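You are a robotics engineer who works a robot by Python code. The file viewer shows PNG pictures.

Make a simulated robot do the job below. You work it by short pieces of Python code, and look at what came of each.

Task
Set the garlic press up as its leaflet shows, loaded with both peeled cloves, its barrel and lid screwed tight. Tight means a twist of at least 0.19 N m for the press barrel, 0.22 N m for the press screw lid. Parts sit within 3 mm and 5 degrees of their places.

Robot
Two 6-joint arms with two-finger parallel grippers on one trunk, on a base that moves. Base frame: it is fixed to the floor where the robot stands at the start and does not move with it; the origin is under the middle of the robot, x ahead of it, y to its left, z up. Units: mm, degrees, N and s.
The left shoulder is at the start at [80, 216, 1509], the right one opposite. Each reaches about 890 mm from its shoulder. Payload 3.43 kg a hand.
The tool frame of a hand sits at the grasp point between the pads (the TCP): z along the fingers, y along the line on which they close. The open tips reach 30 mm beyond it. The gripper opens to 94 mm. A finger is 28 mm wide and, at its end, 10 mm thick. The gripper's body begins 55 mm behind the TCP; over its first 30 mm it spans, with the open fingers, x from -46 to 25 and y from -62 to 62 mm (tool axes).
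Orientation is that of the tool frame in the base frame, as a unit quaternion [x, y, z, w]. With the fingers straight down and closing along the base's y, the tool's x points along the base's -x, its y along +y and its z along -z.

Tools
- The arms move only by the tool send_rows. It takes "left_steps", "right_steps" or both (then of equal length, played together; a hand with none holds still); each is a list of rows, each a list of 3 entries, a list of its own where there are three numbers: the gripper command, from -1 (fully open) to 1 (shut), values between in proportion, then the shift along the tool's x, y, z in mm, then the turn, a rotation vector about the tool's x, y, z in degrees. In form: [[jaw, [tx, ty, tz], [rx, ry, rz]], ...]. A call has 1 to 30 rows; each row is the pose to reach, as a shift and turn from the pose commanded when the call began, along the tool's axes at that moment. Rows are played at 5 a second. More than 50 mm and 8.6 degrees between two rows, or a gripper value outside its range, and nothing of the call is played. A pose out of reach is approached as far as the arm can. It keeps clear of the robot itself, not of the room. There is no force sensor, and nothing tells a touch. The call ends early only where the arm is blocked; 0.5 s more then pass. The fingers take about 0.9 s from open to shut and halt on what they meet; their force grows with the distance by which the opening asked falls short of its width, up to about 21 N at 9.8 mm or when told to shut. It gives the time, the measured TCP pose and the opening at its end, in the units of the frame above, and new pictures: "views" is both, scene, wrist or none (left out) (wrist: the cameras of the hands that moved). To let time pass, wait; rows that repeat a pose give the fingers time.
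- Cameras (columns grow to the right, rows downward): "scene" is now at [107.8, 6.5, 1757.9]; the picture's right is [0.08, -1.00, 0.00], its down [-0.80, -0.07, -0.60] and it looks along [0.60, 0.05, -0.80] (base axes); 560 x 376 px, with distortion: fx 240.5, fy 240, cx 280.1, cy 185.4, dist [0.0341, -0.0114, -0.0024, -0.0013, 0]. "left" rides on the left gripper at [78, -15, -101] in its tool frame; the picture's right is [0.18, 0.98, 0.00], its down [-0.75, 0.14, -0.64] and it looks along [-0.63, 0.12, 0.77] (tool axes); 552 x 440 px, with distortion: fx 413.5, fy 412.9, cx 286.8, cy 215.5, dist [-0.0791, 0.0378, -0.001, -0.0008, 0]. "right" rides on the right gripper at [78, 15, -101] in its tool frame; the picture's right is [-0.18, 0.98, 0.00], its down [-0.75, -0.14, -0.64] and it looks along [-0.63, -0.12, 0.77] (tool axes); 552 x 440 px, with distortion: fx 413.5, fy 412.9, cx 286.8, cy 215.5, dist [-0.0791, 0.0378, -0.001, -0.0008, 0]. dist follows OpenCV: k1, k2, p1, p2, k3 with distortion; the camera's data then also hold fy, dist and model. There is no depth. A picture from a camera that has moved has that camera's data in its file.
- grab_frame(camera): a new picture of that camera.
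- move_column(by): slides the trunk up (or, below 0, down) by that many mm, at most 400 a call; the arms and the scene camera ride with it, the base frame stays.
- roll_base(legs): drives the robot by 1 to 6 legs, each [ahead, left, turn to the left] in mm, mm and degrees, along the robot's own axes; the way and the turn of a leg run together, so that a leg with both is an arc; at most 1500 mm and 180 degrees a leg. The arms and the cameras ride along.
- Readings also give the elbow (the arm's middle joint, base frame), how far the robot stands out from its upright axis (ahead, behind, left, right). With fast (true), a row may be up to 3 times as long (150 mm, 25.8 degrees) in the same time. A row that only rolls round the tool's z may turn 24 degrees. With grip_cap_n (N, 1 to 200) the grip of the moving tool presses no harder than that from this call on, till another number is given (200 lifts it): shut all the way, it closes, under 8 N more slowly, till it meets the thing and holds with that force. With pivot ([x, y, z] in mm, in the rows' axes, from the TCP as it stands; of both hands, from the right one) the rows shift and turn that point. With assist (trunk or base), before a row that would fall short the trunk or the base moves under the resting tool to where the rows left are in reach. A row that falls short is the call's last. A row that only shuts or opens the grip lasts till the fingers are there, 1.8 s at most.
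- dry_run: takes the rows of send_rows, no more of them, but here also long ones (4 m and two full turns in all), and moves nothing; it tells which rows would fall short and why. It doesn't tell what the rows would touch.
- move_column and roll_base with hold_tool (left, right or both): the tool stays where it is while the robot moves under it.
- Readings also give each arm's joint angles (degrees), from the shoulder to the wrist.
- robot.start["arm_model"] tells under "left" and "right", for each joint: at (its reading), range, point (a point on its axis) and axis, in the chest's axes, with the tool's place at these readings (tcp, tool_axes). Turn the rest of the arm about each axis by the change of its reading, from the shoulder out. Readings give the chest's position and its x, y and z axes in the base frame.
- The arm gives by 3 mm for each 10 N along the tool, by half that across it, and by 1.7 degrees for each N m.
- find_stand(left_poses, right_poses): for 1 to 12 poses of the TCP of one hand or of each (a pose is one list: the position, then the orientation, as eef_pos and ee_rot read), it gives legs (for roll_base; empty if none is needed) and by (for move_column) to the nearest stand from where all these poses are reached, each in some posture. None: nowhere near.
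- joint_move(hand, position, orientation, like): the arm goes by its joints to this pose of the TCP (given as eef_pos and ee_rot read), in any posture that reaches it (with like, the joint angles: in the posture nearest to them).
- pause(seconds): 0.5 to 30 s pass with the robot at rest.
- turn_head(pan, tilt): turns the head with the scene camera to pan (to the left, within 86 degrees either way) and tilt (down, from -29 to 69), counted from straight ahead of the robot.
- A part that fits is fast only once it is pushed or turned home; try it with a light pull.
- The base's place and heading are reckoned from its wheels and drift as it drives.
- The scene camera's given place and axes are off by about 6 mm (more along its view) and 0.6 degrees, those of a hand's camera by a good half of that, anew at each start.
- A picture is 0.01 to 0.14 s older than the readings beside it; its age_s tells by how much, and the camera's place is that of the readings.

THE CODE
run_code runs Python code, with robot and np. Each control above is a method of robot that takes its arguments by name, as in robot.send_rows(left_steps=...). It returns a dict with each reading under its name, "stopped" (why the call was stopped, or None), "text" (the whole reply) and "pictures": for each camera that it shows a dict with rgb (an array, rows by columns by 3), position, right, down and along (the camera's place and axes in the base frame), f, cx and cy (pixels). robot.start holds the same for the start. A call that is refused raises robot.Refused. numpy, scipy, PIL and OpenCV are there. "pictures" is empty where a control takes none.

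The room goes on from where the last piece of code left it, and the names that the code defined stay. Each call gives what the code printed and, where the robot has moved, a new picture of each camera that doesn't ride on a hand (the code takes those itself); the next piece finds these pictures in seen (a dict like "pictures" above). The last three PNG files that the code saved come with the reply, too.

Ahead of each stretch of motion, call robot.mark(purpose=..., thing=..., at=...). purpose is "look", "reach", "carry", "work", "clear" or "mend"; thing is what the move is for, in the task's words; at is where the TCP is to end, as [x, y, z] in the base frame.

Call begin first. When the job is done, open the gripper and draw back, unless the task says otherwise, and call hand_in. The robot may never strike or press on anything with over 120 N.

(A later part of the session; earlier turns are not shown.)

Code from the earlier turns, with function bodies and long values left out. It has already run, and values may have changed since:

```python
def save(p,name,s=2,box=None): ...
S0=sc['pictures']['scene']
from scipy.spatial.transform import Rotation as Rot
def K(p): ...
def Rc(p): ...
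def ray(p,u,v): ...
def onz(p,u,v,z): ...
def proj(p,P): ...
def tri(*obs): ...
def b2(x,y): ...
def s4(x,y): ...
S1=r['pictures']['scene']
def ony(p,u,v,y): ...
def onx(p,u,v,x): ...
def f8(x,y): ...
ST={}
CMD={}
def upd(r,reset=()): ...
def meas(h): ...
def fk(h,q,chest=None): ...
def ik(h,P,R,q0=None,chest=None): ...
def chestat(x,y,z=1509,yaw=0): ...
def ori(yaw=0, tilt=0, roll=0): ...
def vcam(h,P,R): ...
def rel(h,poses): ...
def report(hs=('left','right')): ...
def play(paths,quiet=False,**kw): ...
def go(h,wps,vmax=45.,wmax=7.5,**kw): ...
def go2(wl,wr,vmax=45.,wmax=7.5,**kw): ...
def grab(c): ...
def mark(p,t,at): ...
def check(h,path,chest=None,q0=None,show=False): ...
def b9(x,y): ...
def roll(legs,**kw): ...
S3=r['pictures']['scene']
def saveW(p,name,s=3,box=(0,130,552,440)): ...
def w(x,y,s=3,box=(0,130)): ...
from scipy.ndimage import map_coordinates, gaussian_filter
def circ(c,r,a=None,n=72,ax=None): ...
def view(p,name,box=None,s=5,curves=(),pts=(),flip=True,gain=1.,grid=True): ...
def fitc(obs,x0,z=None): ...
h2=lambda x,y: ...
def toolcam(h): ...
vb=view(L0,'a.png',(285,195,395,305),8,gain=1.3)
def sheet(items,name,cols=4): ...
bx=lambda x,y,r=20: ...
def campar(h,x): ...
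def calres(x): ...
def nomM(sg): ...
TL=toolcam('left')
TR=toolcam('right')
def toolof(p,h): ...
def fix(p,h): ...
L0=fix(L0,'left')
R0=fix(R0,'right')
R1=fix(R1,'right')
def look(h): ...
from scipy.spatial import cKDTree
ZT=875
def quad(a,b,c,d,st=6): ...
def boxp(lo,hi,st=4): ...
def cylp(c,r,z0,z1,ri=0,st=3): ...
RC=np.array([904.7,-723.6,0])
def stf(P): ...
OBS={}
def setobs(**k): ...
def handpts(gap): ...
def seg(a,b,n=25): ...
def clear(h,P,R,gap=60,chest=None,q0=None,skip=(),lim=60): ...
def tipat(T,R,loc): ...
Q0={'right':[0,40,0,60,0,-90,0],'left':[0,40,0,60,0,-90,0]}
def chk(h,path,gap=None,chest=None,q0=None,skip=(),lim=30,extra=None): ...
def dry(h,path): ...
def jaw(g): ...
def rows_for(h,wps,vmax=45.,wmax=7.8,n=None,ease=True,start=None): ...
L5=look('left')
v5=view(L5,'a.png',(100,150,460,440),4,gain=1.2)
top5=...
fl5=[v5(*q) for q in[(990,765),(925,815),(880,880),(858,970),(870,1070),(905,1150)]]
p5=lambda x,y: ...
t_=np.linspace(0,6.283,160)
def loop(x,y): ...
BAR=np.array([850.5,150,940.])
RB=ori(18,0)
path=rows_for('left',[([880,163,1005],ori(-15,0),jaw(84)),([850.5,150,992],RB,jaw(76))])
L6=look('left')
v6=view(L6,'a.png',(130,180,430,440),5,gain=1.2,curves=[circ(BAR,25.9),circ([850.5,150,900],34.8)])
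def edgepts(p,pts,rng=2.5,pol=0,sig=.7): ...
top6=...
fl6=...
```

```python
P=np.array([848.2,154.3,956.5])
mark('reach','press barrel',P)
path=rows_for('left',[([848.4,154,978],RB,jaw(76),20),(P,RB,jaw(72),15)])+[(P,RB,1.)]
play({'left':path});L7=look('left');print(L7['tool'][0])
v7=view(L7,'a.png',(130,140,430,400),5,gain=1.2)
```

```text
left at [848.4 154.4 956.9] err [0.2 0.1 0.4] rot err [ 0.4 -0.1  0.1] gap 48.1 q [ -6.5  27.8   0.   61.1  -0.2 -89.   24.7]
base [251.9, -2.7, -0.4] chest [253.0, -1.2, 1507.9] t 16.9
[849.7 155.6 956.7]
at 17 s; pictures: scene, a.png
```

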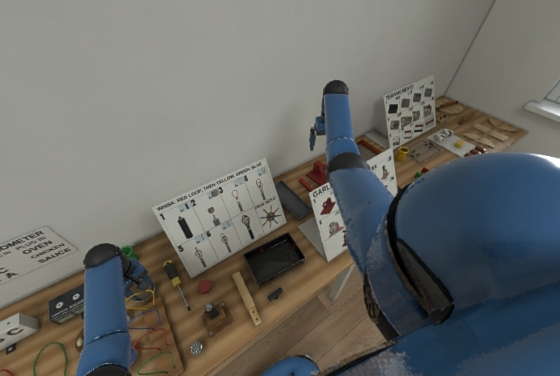

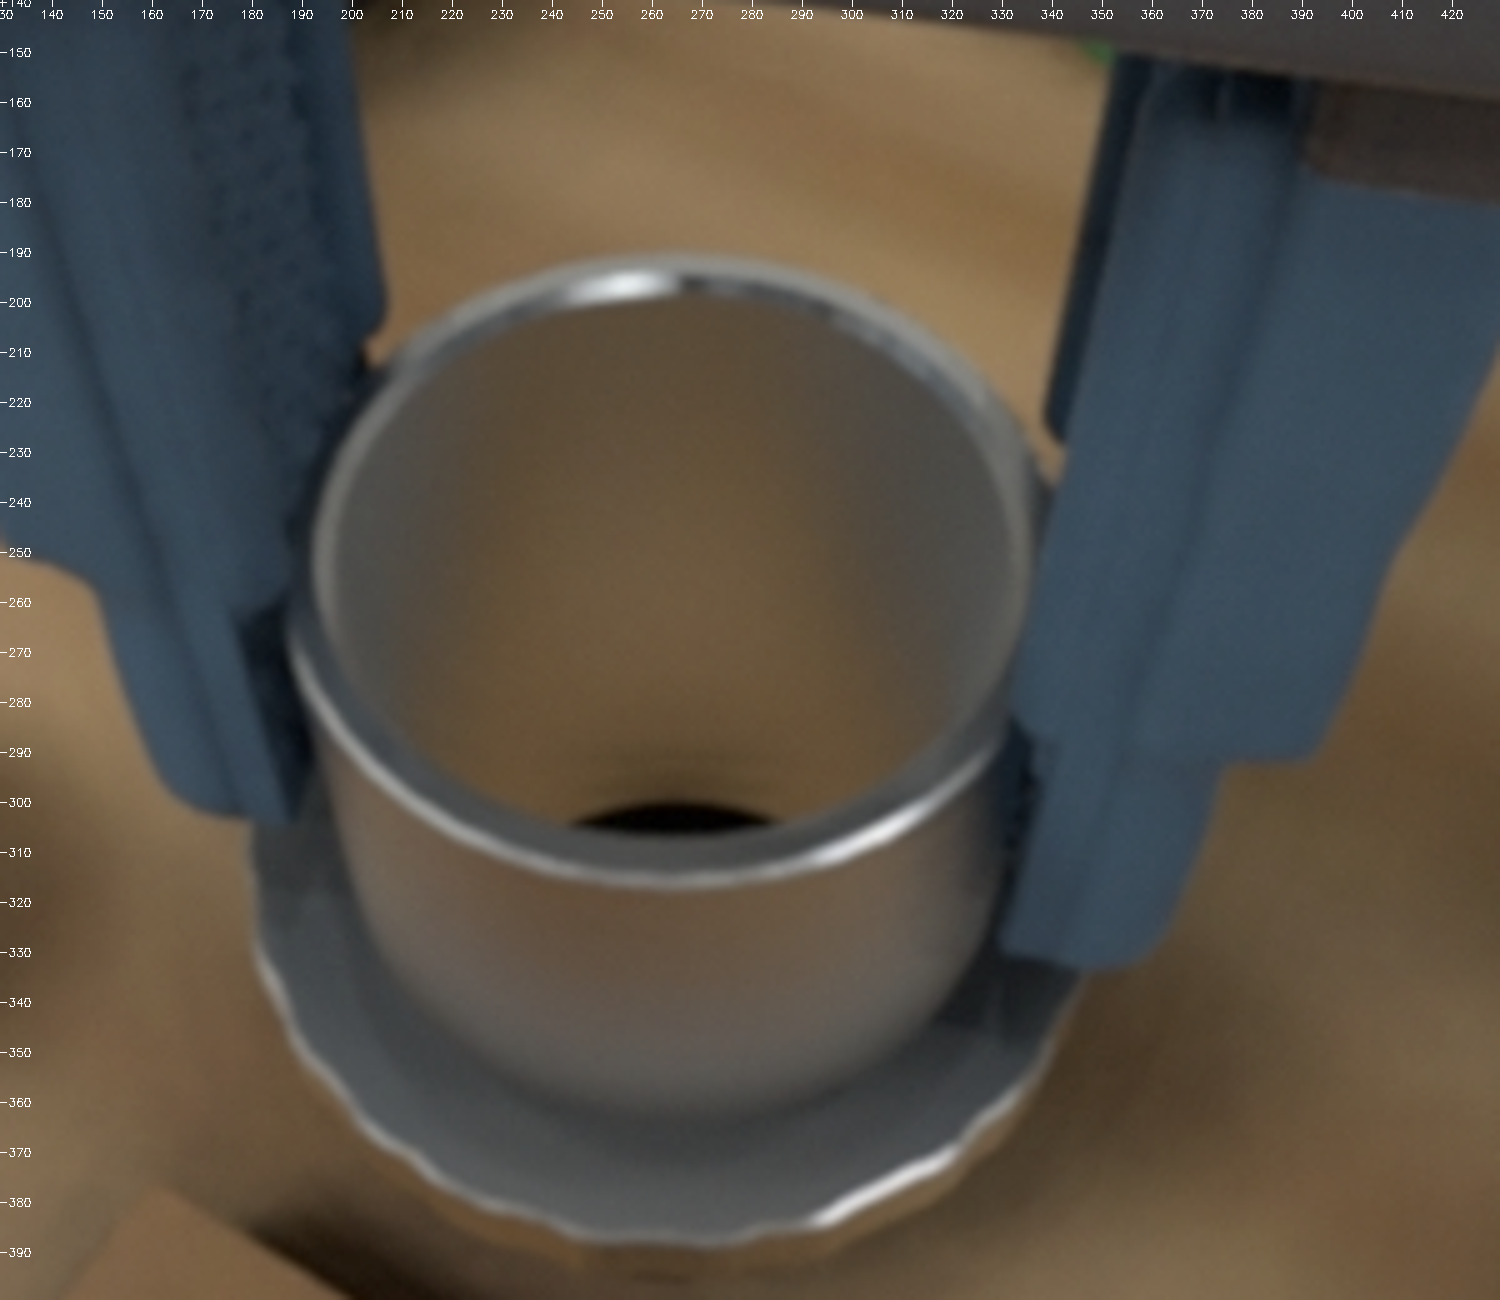

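```python
def intool(p):
    d=toolcam(p['hand']);d['rgb']=p['rgb'];return d
top7=[v7(*q) for q in[(288,620),(345,410),(420,335),(540,275),(660,253),(800,275),(920,335),(1010,420),(985,770),(900,838),(790,880),(670,893),(540,872),(430,820),(340,740)]]
fl7=[v7(*q) for q in[(248,860),(255,960),(300,1060),(380,1150),(470,1208),(580,1240),(700,1247),(820,1225),(950,1163),(1035,1075),(1078,990)]]
for z in(3,5,7,9):print('top',fitc([(intool(L7),top7)],[0,0,25,z],z))
for z in(39,41,43,45):print('flange',fitc([(intool(L7),fl7)],[0,0,33,z],z))
print('leg',onz(S3,1000/3,900/3,0),onz(S1,930/3,812/3,0),'top',onx(S3,1070/3,790/3,560))
print('base',[onz(S3,x/3,y/3,300)-[252,-3,0] for x,y in[(785,1127),(820,1088),(880,1066),(930,1072),(955,1105)]],[onz(S0,x,y,300) for x,y in[(226,352),(240,341),(280,335),(320,344),(338,360)]])
print('edge',onz(R0,*h2(550,150),880),onz(R1,*w(1500,929),880))
```

```text
top (array([ 3.8, -0.5, 23.6,  3. ]), 0.25)
top (array([ 2.3, -0.2, 24. ,  5. ]), 0.26)
top (array([ 0.9,  0.1, 24.5,  7. ]), 0.26)
top (array([-0.6,  0.4, 25. ,  9. ]), 0.27)
flange (array([ 3.2, -0.2, 31.6, 39. ]), 0.15)
flange (array([ 2.1,  0. , 32. , 41. ]), 0.15)
flange (array([ 1. ,  0.2, 32.5, 43. ]), 0.15)
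flange (array([-0.1,  0.4, 33. , 45. ]), 0.16)
leg [ 569.2 -650.2   -0. ] [ 568.  -648.1    0. ] top [ 560.  -680.9  565.1]
base [array([229.7, -32. , 300. ]), array([ 238.7, -104.7,  300. ]), array([ 205.7, -202.3,  300. ]), array([ 151.9, -264.9,  300. ]), array([  95.7, -270.1,  300. ])] [array([147.3, 277.3, 300. ]), array([197.4, 217. , 300. ]), array([239.2,  17.4, 300. ]), array([ 218. , -186.4,  300. ]), array([ 160.7, -272.4,  300. ])]
edge [ 523.1 -186.7  880. ] [ 567.7 -884.7  880. ]
at 17 s; pictures: none, as the robot has not moved
```

```python
BARH=np.array([.8,.1,7.2])
def armclear(h,P,R,ch,q0=None):
    q,e=ik(h,np.array(P,float),R,q0 or Q0[h],ch);pts=fk(h,q,ch)[2]
    d=min(OBS['leaf'].query(seg(pts[4],pts[5]))[0].min()-42,OBS['leaf'].query(np.vstack([seg(pts[3],pts[4],8),seg(pts[1],pts[3])]))[0].min()-55)
    return d,e,q
Rb=ori(58,35);u=np.array([np.cos(np.radians(45)),np.sin(np.radians(45)),0]);Pb=tipat(RC-u*20+[0,0,906],Rb,[-7,0,26])
res=[]
for hd in(0,10,20,30):
 for bx_ in(240,270,300,330):
  for by_ in(-900,-950,-1000,-1050,-1100):
   ch0=chestat(bx_,by_,0,hd);lg=ch0[1].T@(np.array([568,-650,0])-ch0[0])
   if ((max(lg[0],0)/295)**3+(abs(lg[1])/345)**3)<1: continue
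   for bz in(1420,1450,1480,1509):
    ch=chestat(bx_,by_,bz,hd)
    shl=ch[0]+ch[1]@[80,216,0];shr=ch[0]+ch[1]@[80,-216,0]
    if np.linalg.norm(shl-[904,-724,1198])>676 or np.linalg.norm(shr-(Pb+Rb.apply([0,0,-205])))>676: continue
    a=armclear('left',[904,-724,995],ori(0,0),ch);b=armclear('right',Pb,Rb,ch)
    res.append((round(min(a[0],b[0])),hd,bx_,by_,bz,round(a[0]),round(b[0]),round(a[2][3]),round(b[2][3])))
for x in sorted(res)[::-1][:14]:print(x)
```

```text
(34, 20, 300, -1050, 1480, 34, 34, 34, 48)
(30, 30, 330, -950, 1480, 39, 30, 32, 85)
(29, 20, 300, -1000, 1480, 29, 31, 39, 61)
(28, 20, 330, -1050, 1509, 28, 35, 44, 47)
(26, 20, 300, -950, 1480, 27, 26, 40, 70)
(24, 20, 330, -1000, 1509, 24, 32, 47, 60)
(23, 20, 330, -950, 1509, 23, 27, 48, 69)
(22, 30, 330, -1050, 1450, 22, 43, 36, 75)
(20, 20, 330, -900, 1509, 25, 20, 47, 76)
(20, 20, 300, -1100, 1450, 20, 38, 37, 40)
(19, 20, 300, -900, 1480, 29, 19, 38, 77)
(19, 10, 270, -1000, 1480, 19, 22, 44, 31)
(18, 20, 270, -900, 1420, 18, 20, 34, 82)
(18, 10, 300, -1000, 1509, 18, 23, 52, 32)
at 17 s; pictures: none, as the robot has not moved
```

```python
setobs(barrel=None)
RLc=ori(12,32,-135);PLc=np.array([885,370,1255.])
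Rm=ori(12,10,-45)
path=rows_for('left',[([853,156,1010],RB,1,30),([868,215,1110],Rm,1),(PLc,RLc,1)])
chk('left',path,gap=49)
if dry('left',path):
    mark('carry','press barrel',PLc);play({'left':path});L8=look('left')
    view(L8,'a.png',(130,140,430,400),3,gain=1.2,pts=top7+fl7)
```

```text
left 20 rows; ik 0 qmin [  -6.4   27.1    0.    64.4   -1.8 -108.8   24.4] qmax [ 16.8  31.9   0.  105.5   4.2 -92.1 131.8] [(30, 'body-loops')]
every row is in reach
left at [ 887.3  370.  1254.9] err [ 2.3  0.  -0.1] rot err [ 0.2  0.4 -0.2] gap 48.1 q [  16.6   32.1    0.   105.2    2.2 -105.5  131.5]
base [251.9, -2.7, -0.4] chest [253.1, -0.7, 1507.9] t 21.4
at 21 s; pictures: scene, a.png
```

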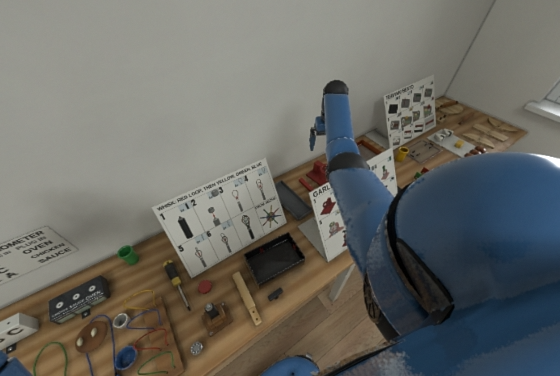

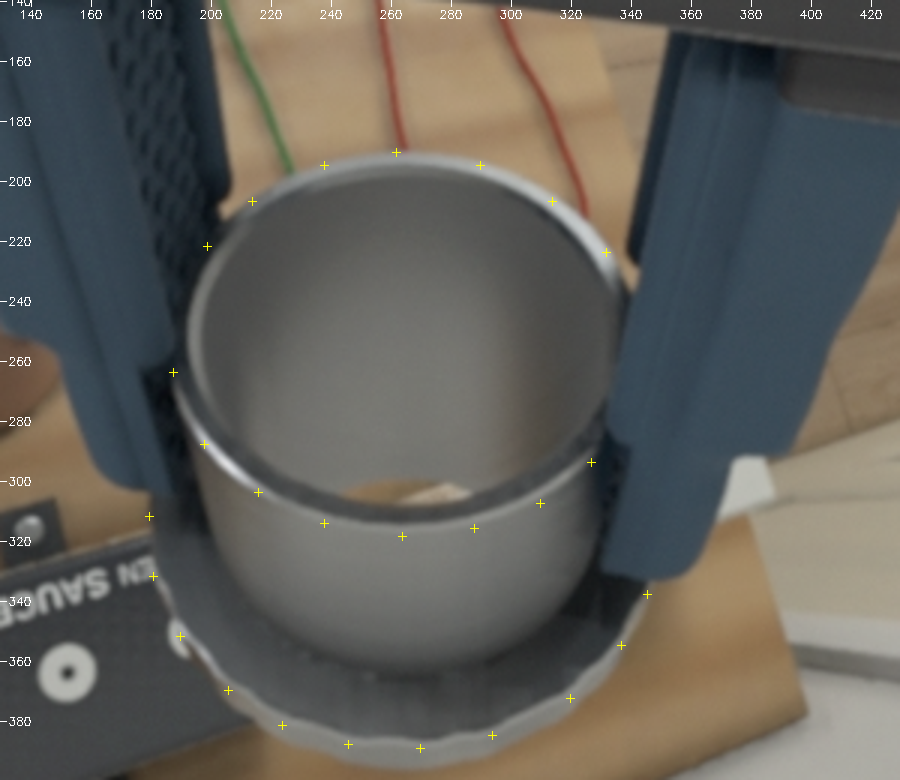

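```python
ZT=879
RBo=ori(-62,35);BOW=np.array([691,251,879.])
PG=tipat(BOW+[0,0,16],RBo,[0,0,30]);PRE=PG-RBo.apply([0,0,45])+[0,0,15]
ch=chestat(252,190,1508)
print(PG,clear('right',PG,RBo,76,ch,Q0['right'],lim=45));print(PRE,clear('right',PRE,RBo,76,ch,Q0['right'],lim=45))
st=(CMD['right'][0]+[0,193,0],CMD['right'][1])
path=rows_for('right',[([800,-100,1150],ori(-35,12,-5),-1),([720,200,1110],ori(-40,18,15),jaw(85)),([680,290,1040],ori(-55,27,5),jaw(80)),(PRE,RBo,jaw(78))],start=st)
qs=chk('right',path,chest=ch,lim=50)
ql=ST['left_joint angles'];pl=fk('left',ql,ch)[2];LA=np.vstack([seg(pl[1],pl[3]),seg(pl[3],pl[5])])
print('arm to arm',min(cKDTree(LA).query(seg(fk('right',q,ch)[2][3],fk('right',q,ch)[2][5]))[0].min() for q in qs))
```

```text
[682.9 266.2 919.6] (array([-53.2,  26.6,   0. ,  49.3, -31.3, -92.2, 118.6]), 0.0, [(8, 'fing-table'), (32, 'fing-loops')])
[670.8 289.  971.4] (array([ -55.8,   25.9,    0. ,   60.1,  -31.2, -102.1,  115.5]), 0.0, [])
right 21 rows; ik 11.0 qmin [ -55.8   14.2    0.    54.5  -31.2 -115.    -6.4] qmax [  36.3   53.6    0.   112.1   -0.3 -102.1  115.5] []
arm to arm 122.16030120052307
at 21 s; pictures: none, as the robot has not moved
```

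```python
wps=[([815,-120,1140],ori(-20,14,10),-1),([770,170,1095],ori(-15,20,35),jaw(85)),([705,290,1020],ori(-42,27,17),jaw(80)),(PRE,RBo,jaw(78))]
path=rows_for('right',wps,start=st)
qs=chk('right',path,chest=ch,lim=50)
print('arm to arm',min(cKDTree(LA).query(seg(fk('right',q,ch)[2][3],fk('right',q,ch)[2][5]))[0].min() for q in qs))
print(qs[:,5])
```

```text
right 22 rows; ik 0 qmin [ -55.8   14.8    0.    54.2  -31.2 -112.8   -6.5] qmax [  36.4   53.7    0.   109.3    0.3 -100.8  115.5] [(29, 'fing-loops')]
arm to arm 130.6677681853695
[-102.3 -106.6 -109.4 -111.2 -112.3 -112.8 -112.7 -112.3 -111.7 -111.  -110.1 -109.1 -107.9 -106.6 -105.  -103.6 -102.8 -101.8 -100.8 -100.9 -102.  -102.1]
at 21 s; pictures: none, as the robot has not moved
```

```python
def roll(legs,**kw):
    c0=(np.array(ST['chest position']),np.array(ST['chest axes']).T)
    r=robot.roll_base(legs=[[float(x) for x in l] for l in legs],**kw); upd(r)
    for h in('left','right'):
        P,R=meas(h);P2,R2=toolof(grab(h),h);P3,R3_,_=fk(h,ST[h+'_joint angles'])
        CMD[h]=((P+P2)/2,Rot.concatenate([R,R2]).mean())
    print('stopped',r['stopped']); report(); return r
mark('reach','blue bowl',CMD['right'][0]+[0,190,0])
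r=roll([[0,190,0]])
path=rows_for('right',wps);chk('right',path)
if dry('right',path):
    mark('reach','blue bowl',PG);play({'right':path});R9=look('right');print(R9['tool'][0])
    v9=view(R9,'a.png',(100,150,450,440),4,gain=1.2,curves=[circ([691,251,905],28.3),circ([691,251,879],24.4)])
```

```text
stopped None
left at [ 890.9  561.3 1254. ] err [0.7 0.3 0.6] rot err [-0.   0.   0.1] gap 48.1 q [  16.7   32.     0.   105.3    2.4 -105.6  131.7]
right at [ 853.4 -435.  1184.6] err [-0.2  0.1  0.8] rot err [-0.   0.1 -0. ] gap 94.2 q [ 37.7  58.8   0.   44.2  -0.2 -98.   -7.8]
base [253.0, 192.6, -0.6] chest [253.0, 195.7, 1509.1] t 23.6
right 22 rows; ik 0 qmin [ -56.    14.7    0.    51.9  -31.3 -112.2   -6.5] qmax [  36.4   54.6    0.   109.     0.4 -100.6  115.1] [(29, 'fing-loops')]
every row is in reach
right at [669.1 288.6 973.7] err [-1.7 -0.4  2.3] rot err [ 0.2 -0.1  0.3] gap 77.9 q [ -56.4   25.1    0.    62.   -31.3 -102.8  114.9]
base [253.0, 192.3, -0.6] chest [254.2, 193.0, 1508.0] t 28.4
[670.2 288.4 973.5]
at 28 s; pictures: scene, a.png
```

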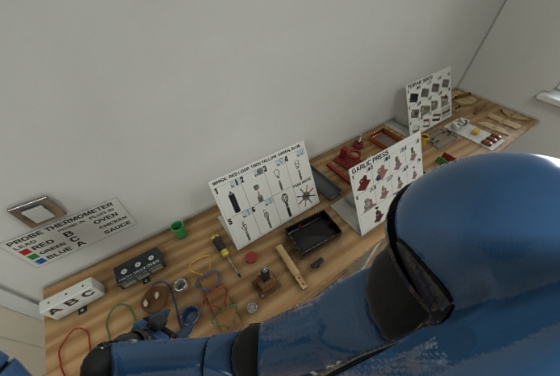

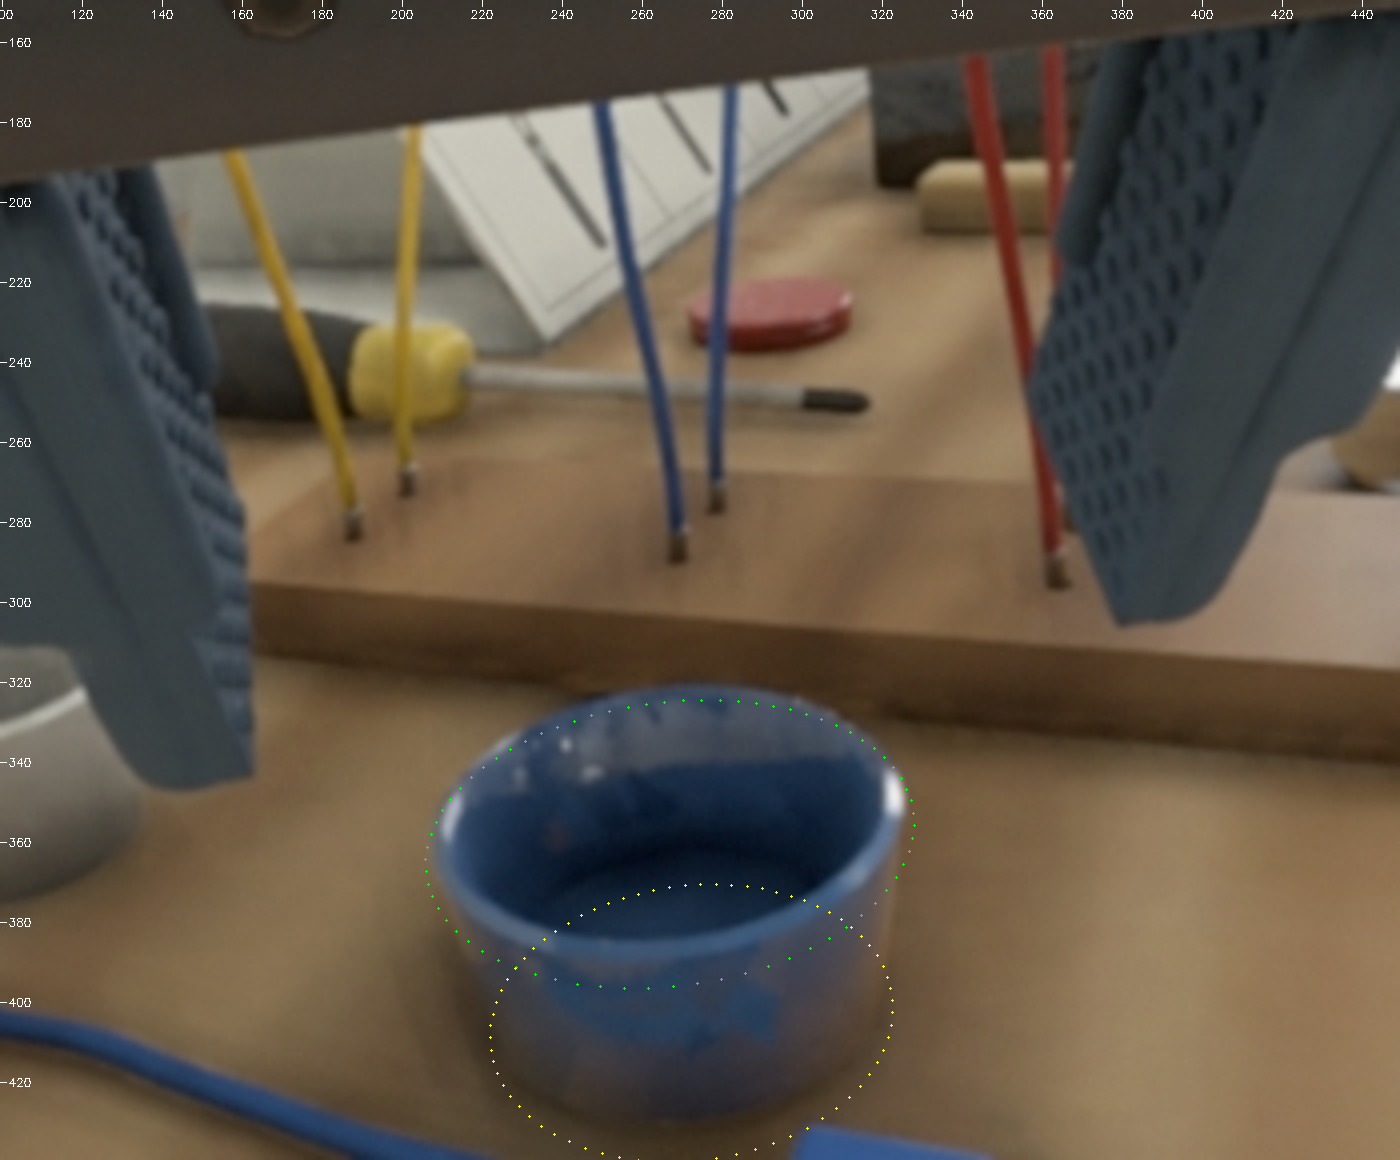

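```python
rim9=[v9(*q) for q in[(436,840),(455,785),(520,730),(610,695),(700,685),(800,698),(875,738),(906,795),(885,860),(820,912),(730,945),(630,955),(540,942),(470,905)]]
base9=[v9(*q) for q in[(490,1030),(530,1080),(600,1112),(680,1120),(760,1100),(830,1058),(872,1000)]]
rim0=[vb(*q) for q in[(122,380),(160,270),(260,198),(390,176),(530,202),(660,295),(724,440),(690,560),(600,625),(470,655),(320,632),(180,540)]]
base0=[vb(*q) for q in[(200,660),(290,728),(420,762),(540,735),(620,660)]]
for z in(900,903,906,909,912):print(fitc([(R9,rim9)],[690,250,28,z],z),fitc([(L0,rim0)],[690,250,28,z],z))
for z in(874,877,880,883):print(fitc([(R9,base9)],[690,250,28,z],z),fitc([(L0,base0)],[690,250,28,z],z))
print(fitc([(R9,rim9),(L0,rim0)],[690,250,28,905]),fitc([(R9,base9),(L0,base0)],[690,250,28,880]))
print('holes',[[onz(R9,*v9(*q),z) for q in[(353,535),(678,555),(1057,580),(407,490),(717,508)]] for z in(890,895)])
print('tips',[ony(TR,*v9(*q),y) for q,y in(((254,776),39),((1119,628),-39),((1028,385),-39))])
```

```text
(array([695.3, 239.6,  29.1, 900. ]), 0.15) (array([694.7, 250.6,  28.9, 900. ]), 0.24)
(array([693.5, 243.9,  28.3, 903. ]), 0.15) (array([692.3, 250.8,  28.5, 903. ]), 0.23)
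(array([691.7, 248.2,  27.6, 906. ]), 0.14) (array([689.9, 251. ,  28.2, 906. ]), 0.23)
(array([689.9, 252.4,  26.8, 909. ]), 0.14) (array([687.6, 251.3,  27.8, 909. ]), 0.23)
(array([688.1, 256.7,  26.1, 912. ]), 0.13) (array([685.2, 251.5,  27.5, 912. ]), 0.23)
(array([696.7, 239.6,  25.2, 874. ]), 0.16) (array([695.4, 249.5,  24.7, 874. ]), 0.11)
(array([695.2, 243.1,  24.6, 877. ]), 0.16) (array([693.3, 249.7,  24.4, 877. ]), 0.11)
(array([693.7, 246.6,  24.1, 880. ]), 0.16) (array([691.1, 250. ,  24.1, 880. ]), 0.1)
(array([692.2, 250.1,  23.6, 883. ]), 0.15) (array([689. , 250.2,  23.9, 883. ]), 0.1)
(array([689.6, 250.8,  27.5, 907.8]), 0.89) (array([690.9, 249.8,  25.1, 884.5]), 1.08)
holes [[array([792.9, 149.7, 890. ]), array([725.4, 150.4, 890. ]), array([658.2, 152.4, 890. ]), array([792.7, 127.4, 890. ]), array([724.6, 129.5, 890. ])], [array([786.3, 159.8, 895. ]), array([721.5, 160.5, 895. ]), array([656.9, 162.5, 895. ]), array([786.1, 138.4, 895. ]), array([720.7, 140.4, 895. ])]]
tips [array([14.1, 39. , 28.6]), array([ 13.9, -39. ,  29. ]), array([-13. , -39. ,  27.4])]
at 28 s; pictures: none, as the robot has not moved
```

```python
ZT=880
def est(h,p):
    P=(p['tool'][0]+meas(h)[0])/2; return P
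BOW=np.array([691.9,248.0,880.5])
PGd=tipat(BOW+[0,0,16.5],RBo,[0,0,29.5]);PG=PGd+0.6*(CMD['right'][0]-R9['tool'][0]);print(PGd,PG)
mark('reach','blue bowl',PG)
path=rows_for('right',[(PG-RBo.apply([0,0,20])+[0,0,4],RBo,jaw(74),22),(PG,RBo,jaw(72),14)])+[(PG,RBo,1.)]
play({'right':path});R10=look('right');print(R10['tool'][0])
v10=view(R10,'a.png',(130,150,430,410),5,gain=1.2)
```

```text
[684.  262.9 921.2] [684.3 263.3 919.9]
right at [682.2 264.2 921.2] err [-2.1  0.9  1.3] rot err [-0.  -0.  -0.1] gap 53.9 q [-53.4  25.5   0.   51.5 -31.4 -92.8 117.8]
base [252.9, 192.3, -0.6] chest [253.8, 192.7, 1507.2] t 30.8
[683.6 261.7 921.6]
at 31 s; pictures: scene, a.png
```

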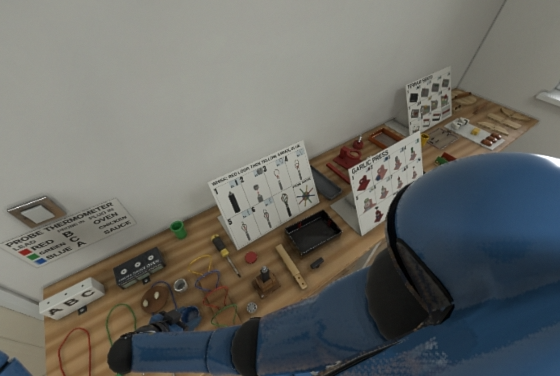

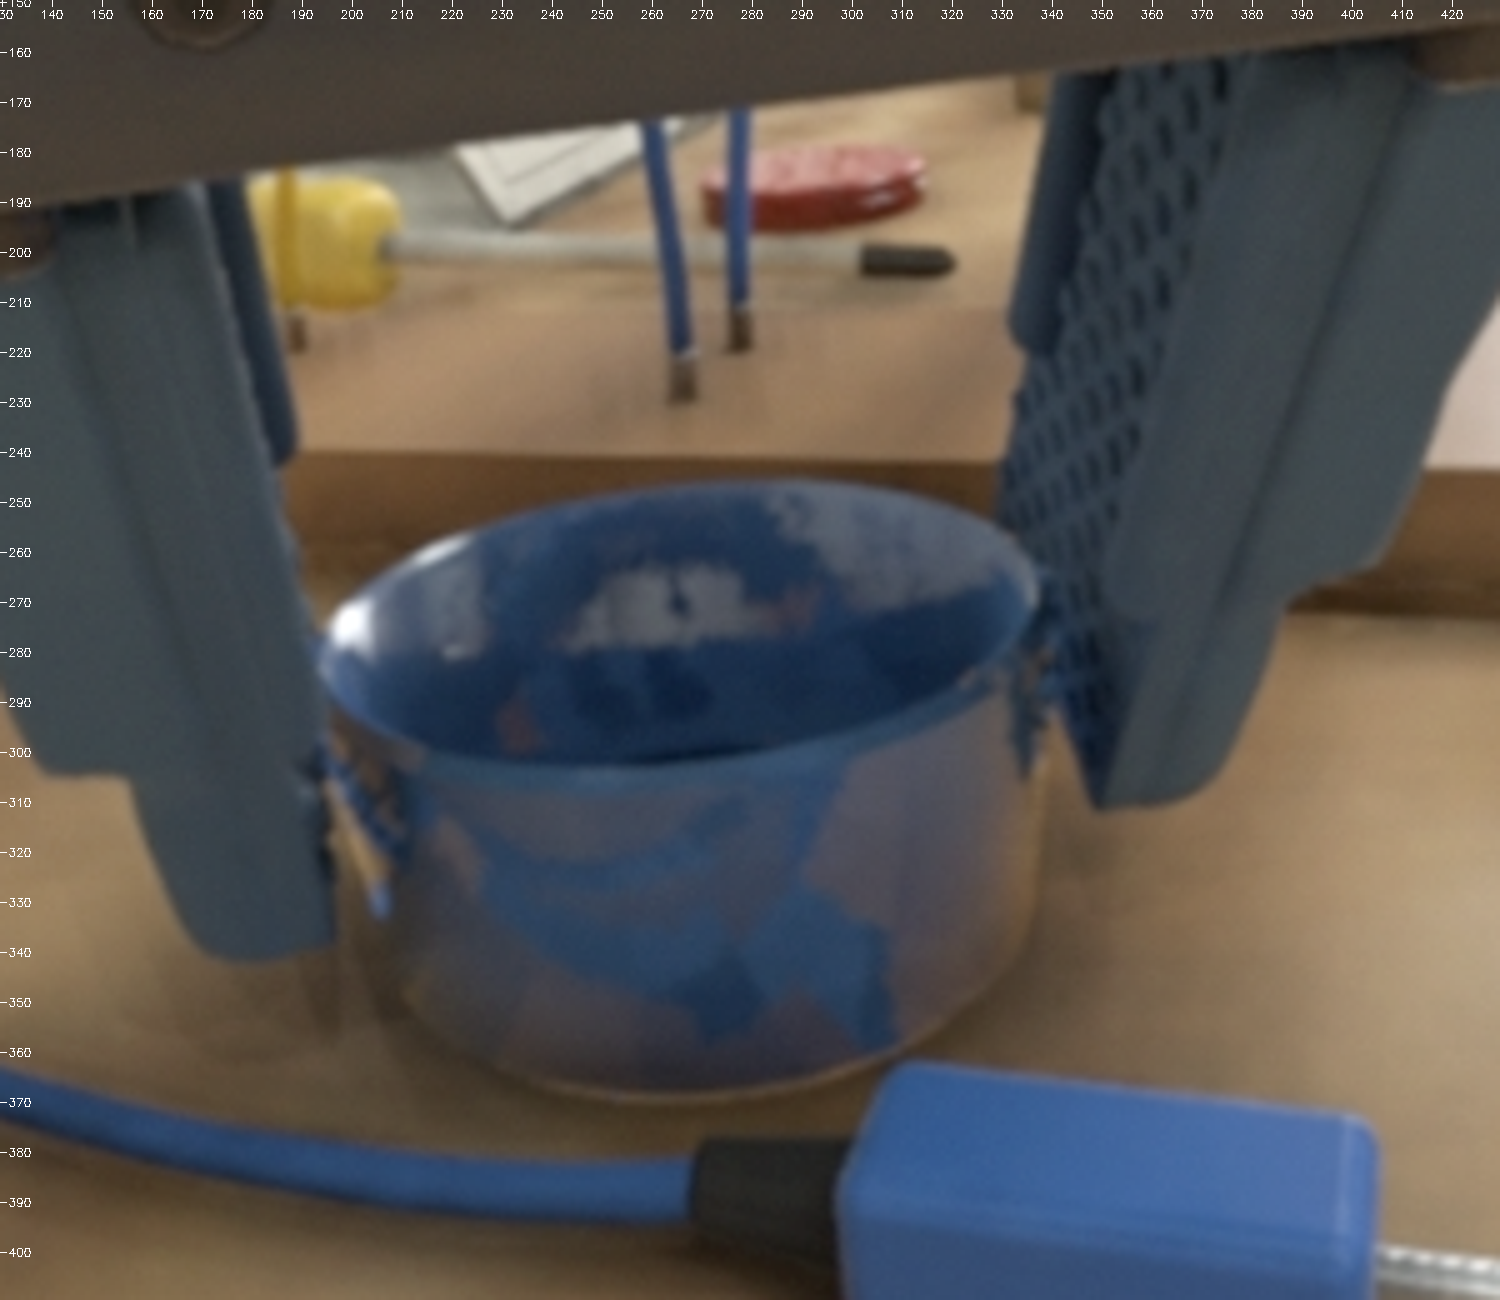

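```python
rim10=[v10(*q) for q in[(318,660),(345,605),(440,540),(560,503),(680,483),(800,480),(920,497),(1010,540),(1040,600),(990,680),(880,740),(760,775),(620,792),(480,783),(370,735)]]
base10=[v10(*q) for q in[(405,995),(470,1055),(570,1092),(690,1103),(820,1082),(930,1035),(1010,960)]]
for z in(904,906,908):print(fitc([(R10,rim10)],[690,250,28,z],z))
for z in(878,880,882):print(fitc([(R10,base10)],[690,250,25,z],z))
PRc=np.array([800,-70,1215.]);RRc=ori(25,35)
wps=[(PG+[-2,6,45],RBo,1,30),([705,275,1050],ori(-42,35),1),([760,170,1150],ori(-10,35),1),(PRc,RRc,1)]
path=rows_for('right',wps);qs=chk('right',path,gap=54,lim=50)
ql=ST['left_joint angles'];pl=fk('left',ql)[2];LA=np.vstack([seg(pl[1],pl[3]),seg(pl[3],pl[5])])
print('arm to arm',min(cKDTree(LA).query(seg(fk('right',q)[2][3],fk('right',q)[2][5]))[0].min() for q in qs));print(qs[:,5]);dry('right',path)
```

```text
(array([693.3, 242.4,  28.4, 904. ]), 0.79)
(array([691.5, 247. ,  27.4, 906. ]), 0.76)
(array([689.7, 251.5,  26.5, 908. ]), 0.74)
(array([693.1, 242.7,  24.8, 878. ]), 0.16)
(array([691.9, 245.9,  24.2, 880. ]), 0.16)
(array([690.7, 249.1,  23.6, 882. ]), 0.15)
right 15 rows; ik 0 qmin [ -54.3    9.2    0.    55.2  -36.2 -108.7  -26.6] qmax [ 14.2  24.9   0.  126.7  22.8 -95.6 116.2] [(23, 'fing-table'), (35, 'fing-loops')]
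arm to arm 128.62604193809966
[ -95.6 -100.9 -103.1 -104.  -103.8 -102.9 -101.6 -100.2  -99.2  -99.1  -99.9 -101.6 -104.2 -107.1 -108.7]
every row is in reach
at 31 s; pictures: scene
```

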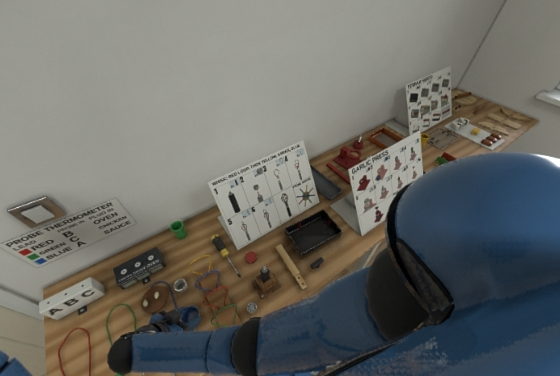

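```python
mark('carry','blue bowl',PRc);play({'right':path});R11=look('right')
view(R11,'a.png',(130,150,430,410),3,gain=1.2,pts=rim10+base10)
def leg_to(x,y,hd):
    x0,y0,h0=ST['robot x, y, heading'];t=np.radians(hd-h0)
    d=Rot.from_euler('z',-(h0+(hd-h0)/2),degrees=True).apply([x-x0,y-y0,0])/(np.sinc(t/2/np.pi))
    return [d[0],d[1],hd-h0]
print(leg_to(322,-1045,20))
```

```text
right at [ 798.7  -72.1 1217.5] err [-1.3 -2.1  2.5] rot err [0.2 0.1 0. ] gap 53.9 q [  14.6   16.     0.   122.6   23.1 -109.1  -26.7]
base [252.9, 192.3, -0.6] chest [253.4, 192.9, 1507.9] t 34.4
[np.float64(-141.11865775388034), np.float64(-1237.910315803112), 20.6]
at 34 s; pictures: scene, a.png
```

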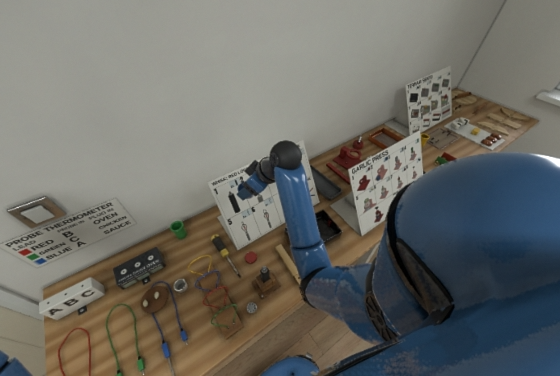

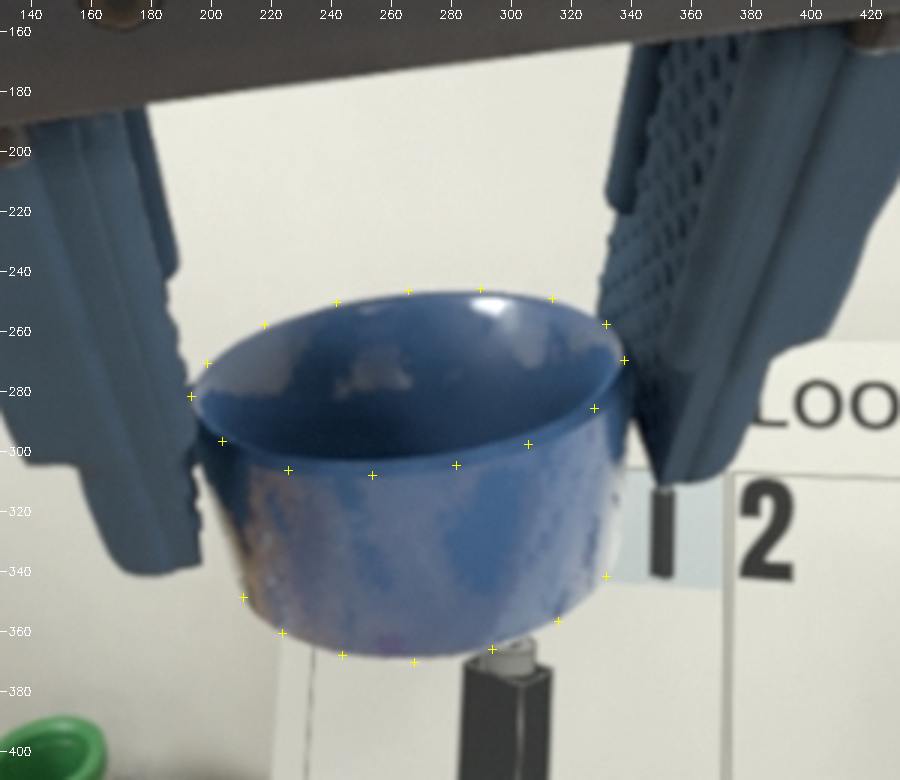

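```python
mark('carry','blue bowl and press barrel',[926,-1105,1215])
r=roll([leg_to(322,-1045,20)])
r=robot.turn_head(pan=8,tilt=54);upd(r);S12=r['pictures']['scene']
R12=look('right');L12=look('left')
def stand_curves():
    return [np.vstack([circ(RC+[0,0,RZ],38),circ(RC+[0,0,RZ],26.5)]),stf(np.vstack([seg([a,b,PZ],[c,d,PZ]) for a,b,c,d in[(-55,-55,85,-55),(85,-55,85,55),(85,55,-55,55),(-55,55,-55,-55)]])),np.vstack([circ([861,-817,ZT],17),circ([984,-859,ZT],29)])]
RZ=949;PZ=887;RC=np.array([903.3,-721.8,0])
view(S12,'a.png',(120,40,440,300),5,flip=False,curves=stand_curves()+[seg([727,-422,1143],[724,-852,1143])])
view(L12,'b.png',s=3,curves=stand_curves());view(R12,'c.png',s=3,curves=stand_curves())
```

```text
stopped None
left at [ 788.6 -502.8 1253.2] err [-0.2  0.   0.4] rot err [ 0.1 -0.  -0. ] gap 48.1 q [  16.6   32.     0.   105.3    2.4 -105.6  131.7]
right at [  911.6 -1127.2  1216.1] err [-0.5 -0.1  0.8] rot err [-0.   0.1 -0. ] gap 53.9 q [  14.5   16.     0.   122.6   23.  -109.   -26.6]
base [307.2, -1060.3, 18.6] chest [310.1, -1057.9, 1508.0] t 41.9
at 43 s; pictures: scene, a.png, b.png, c.png
```

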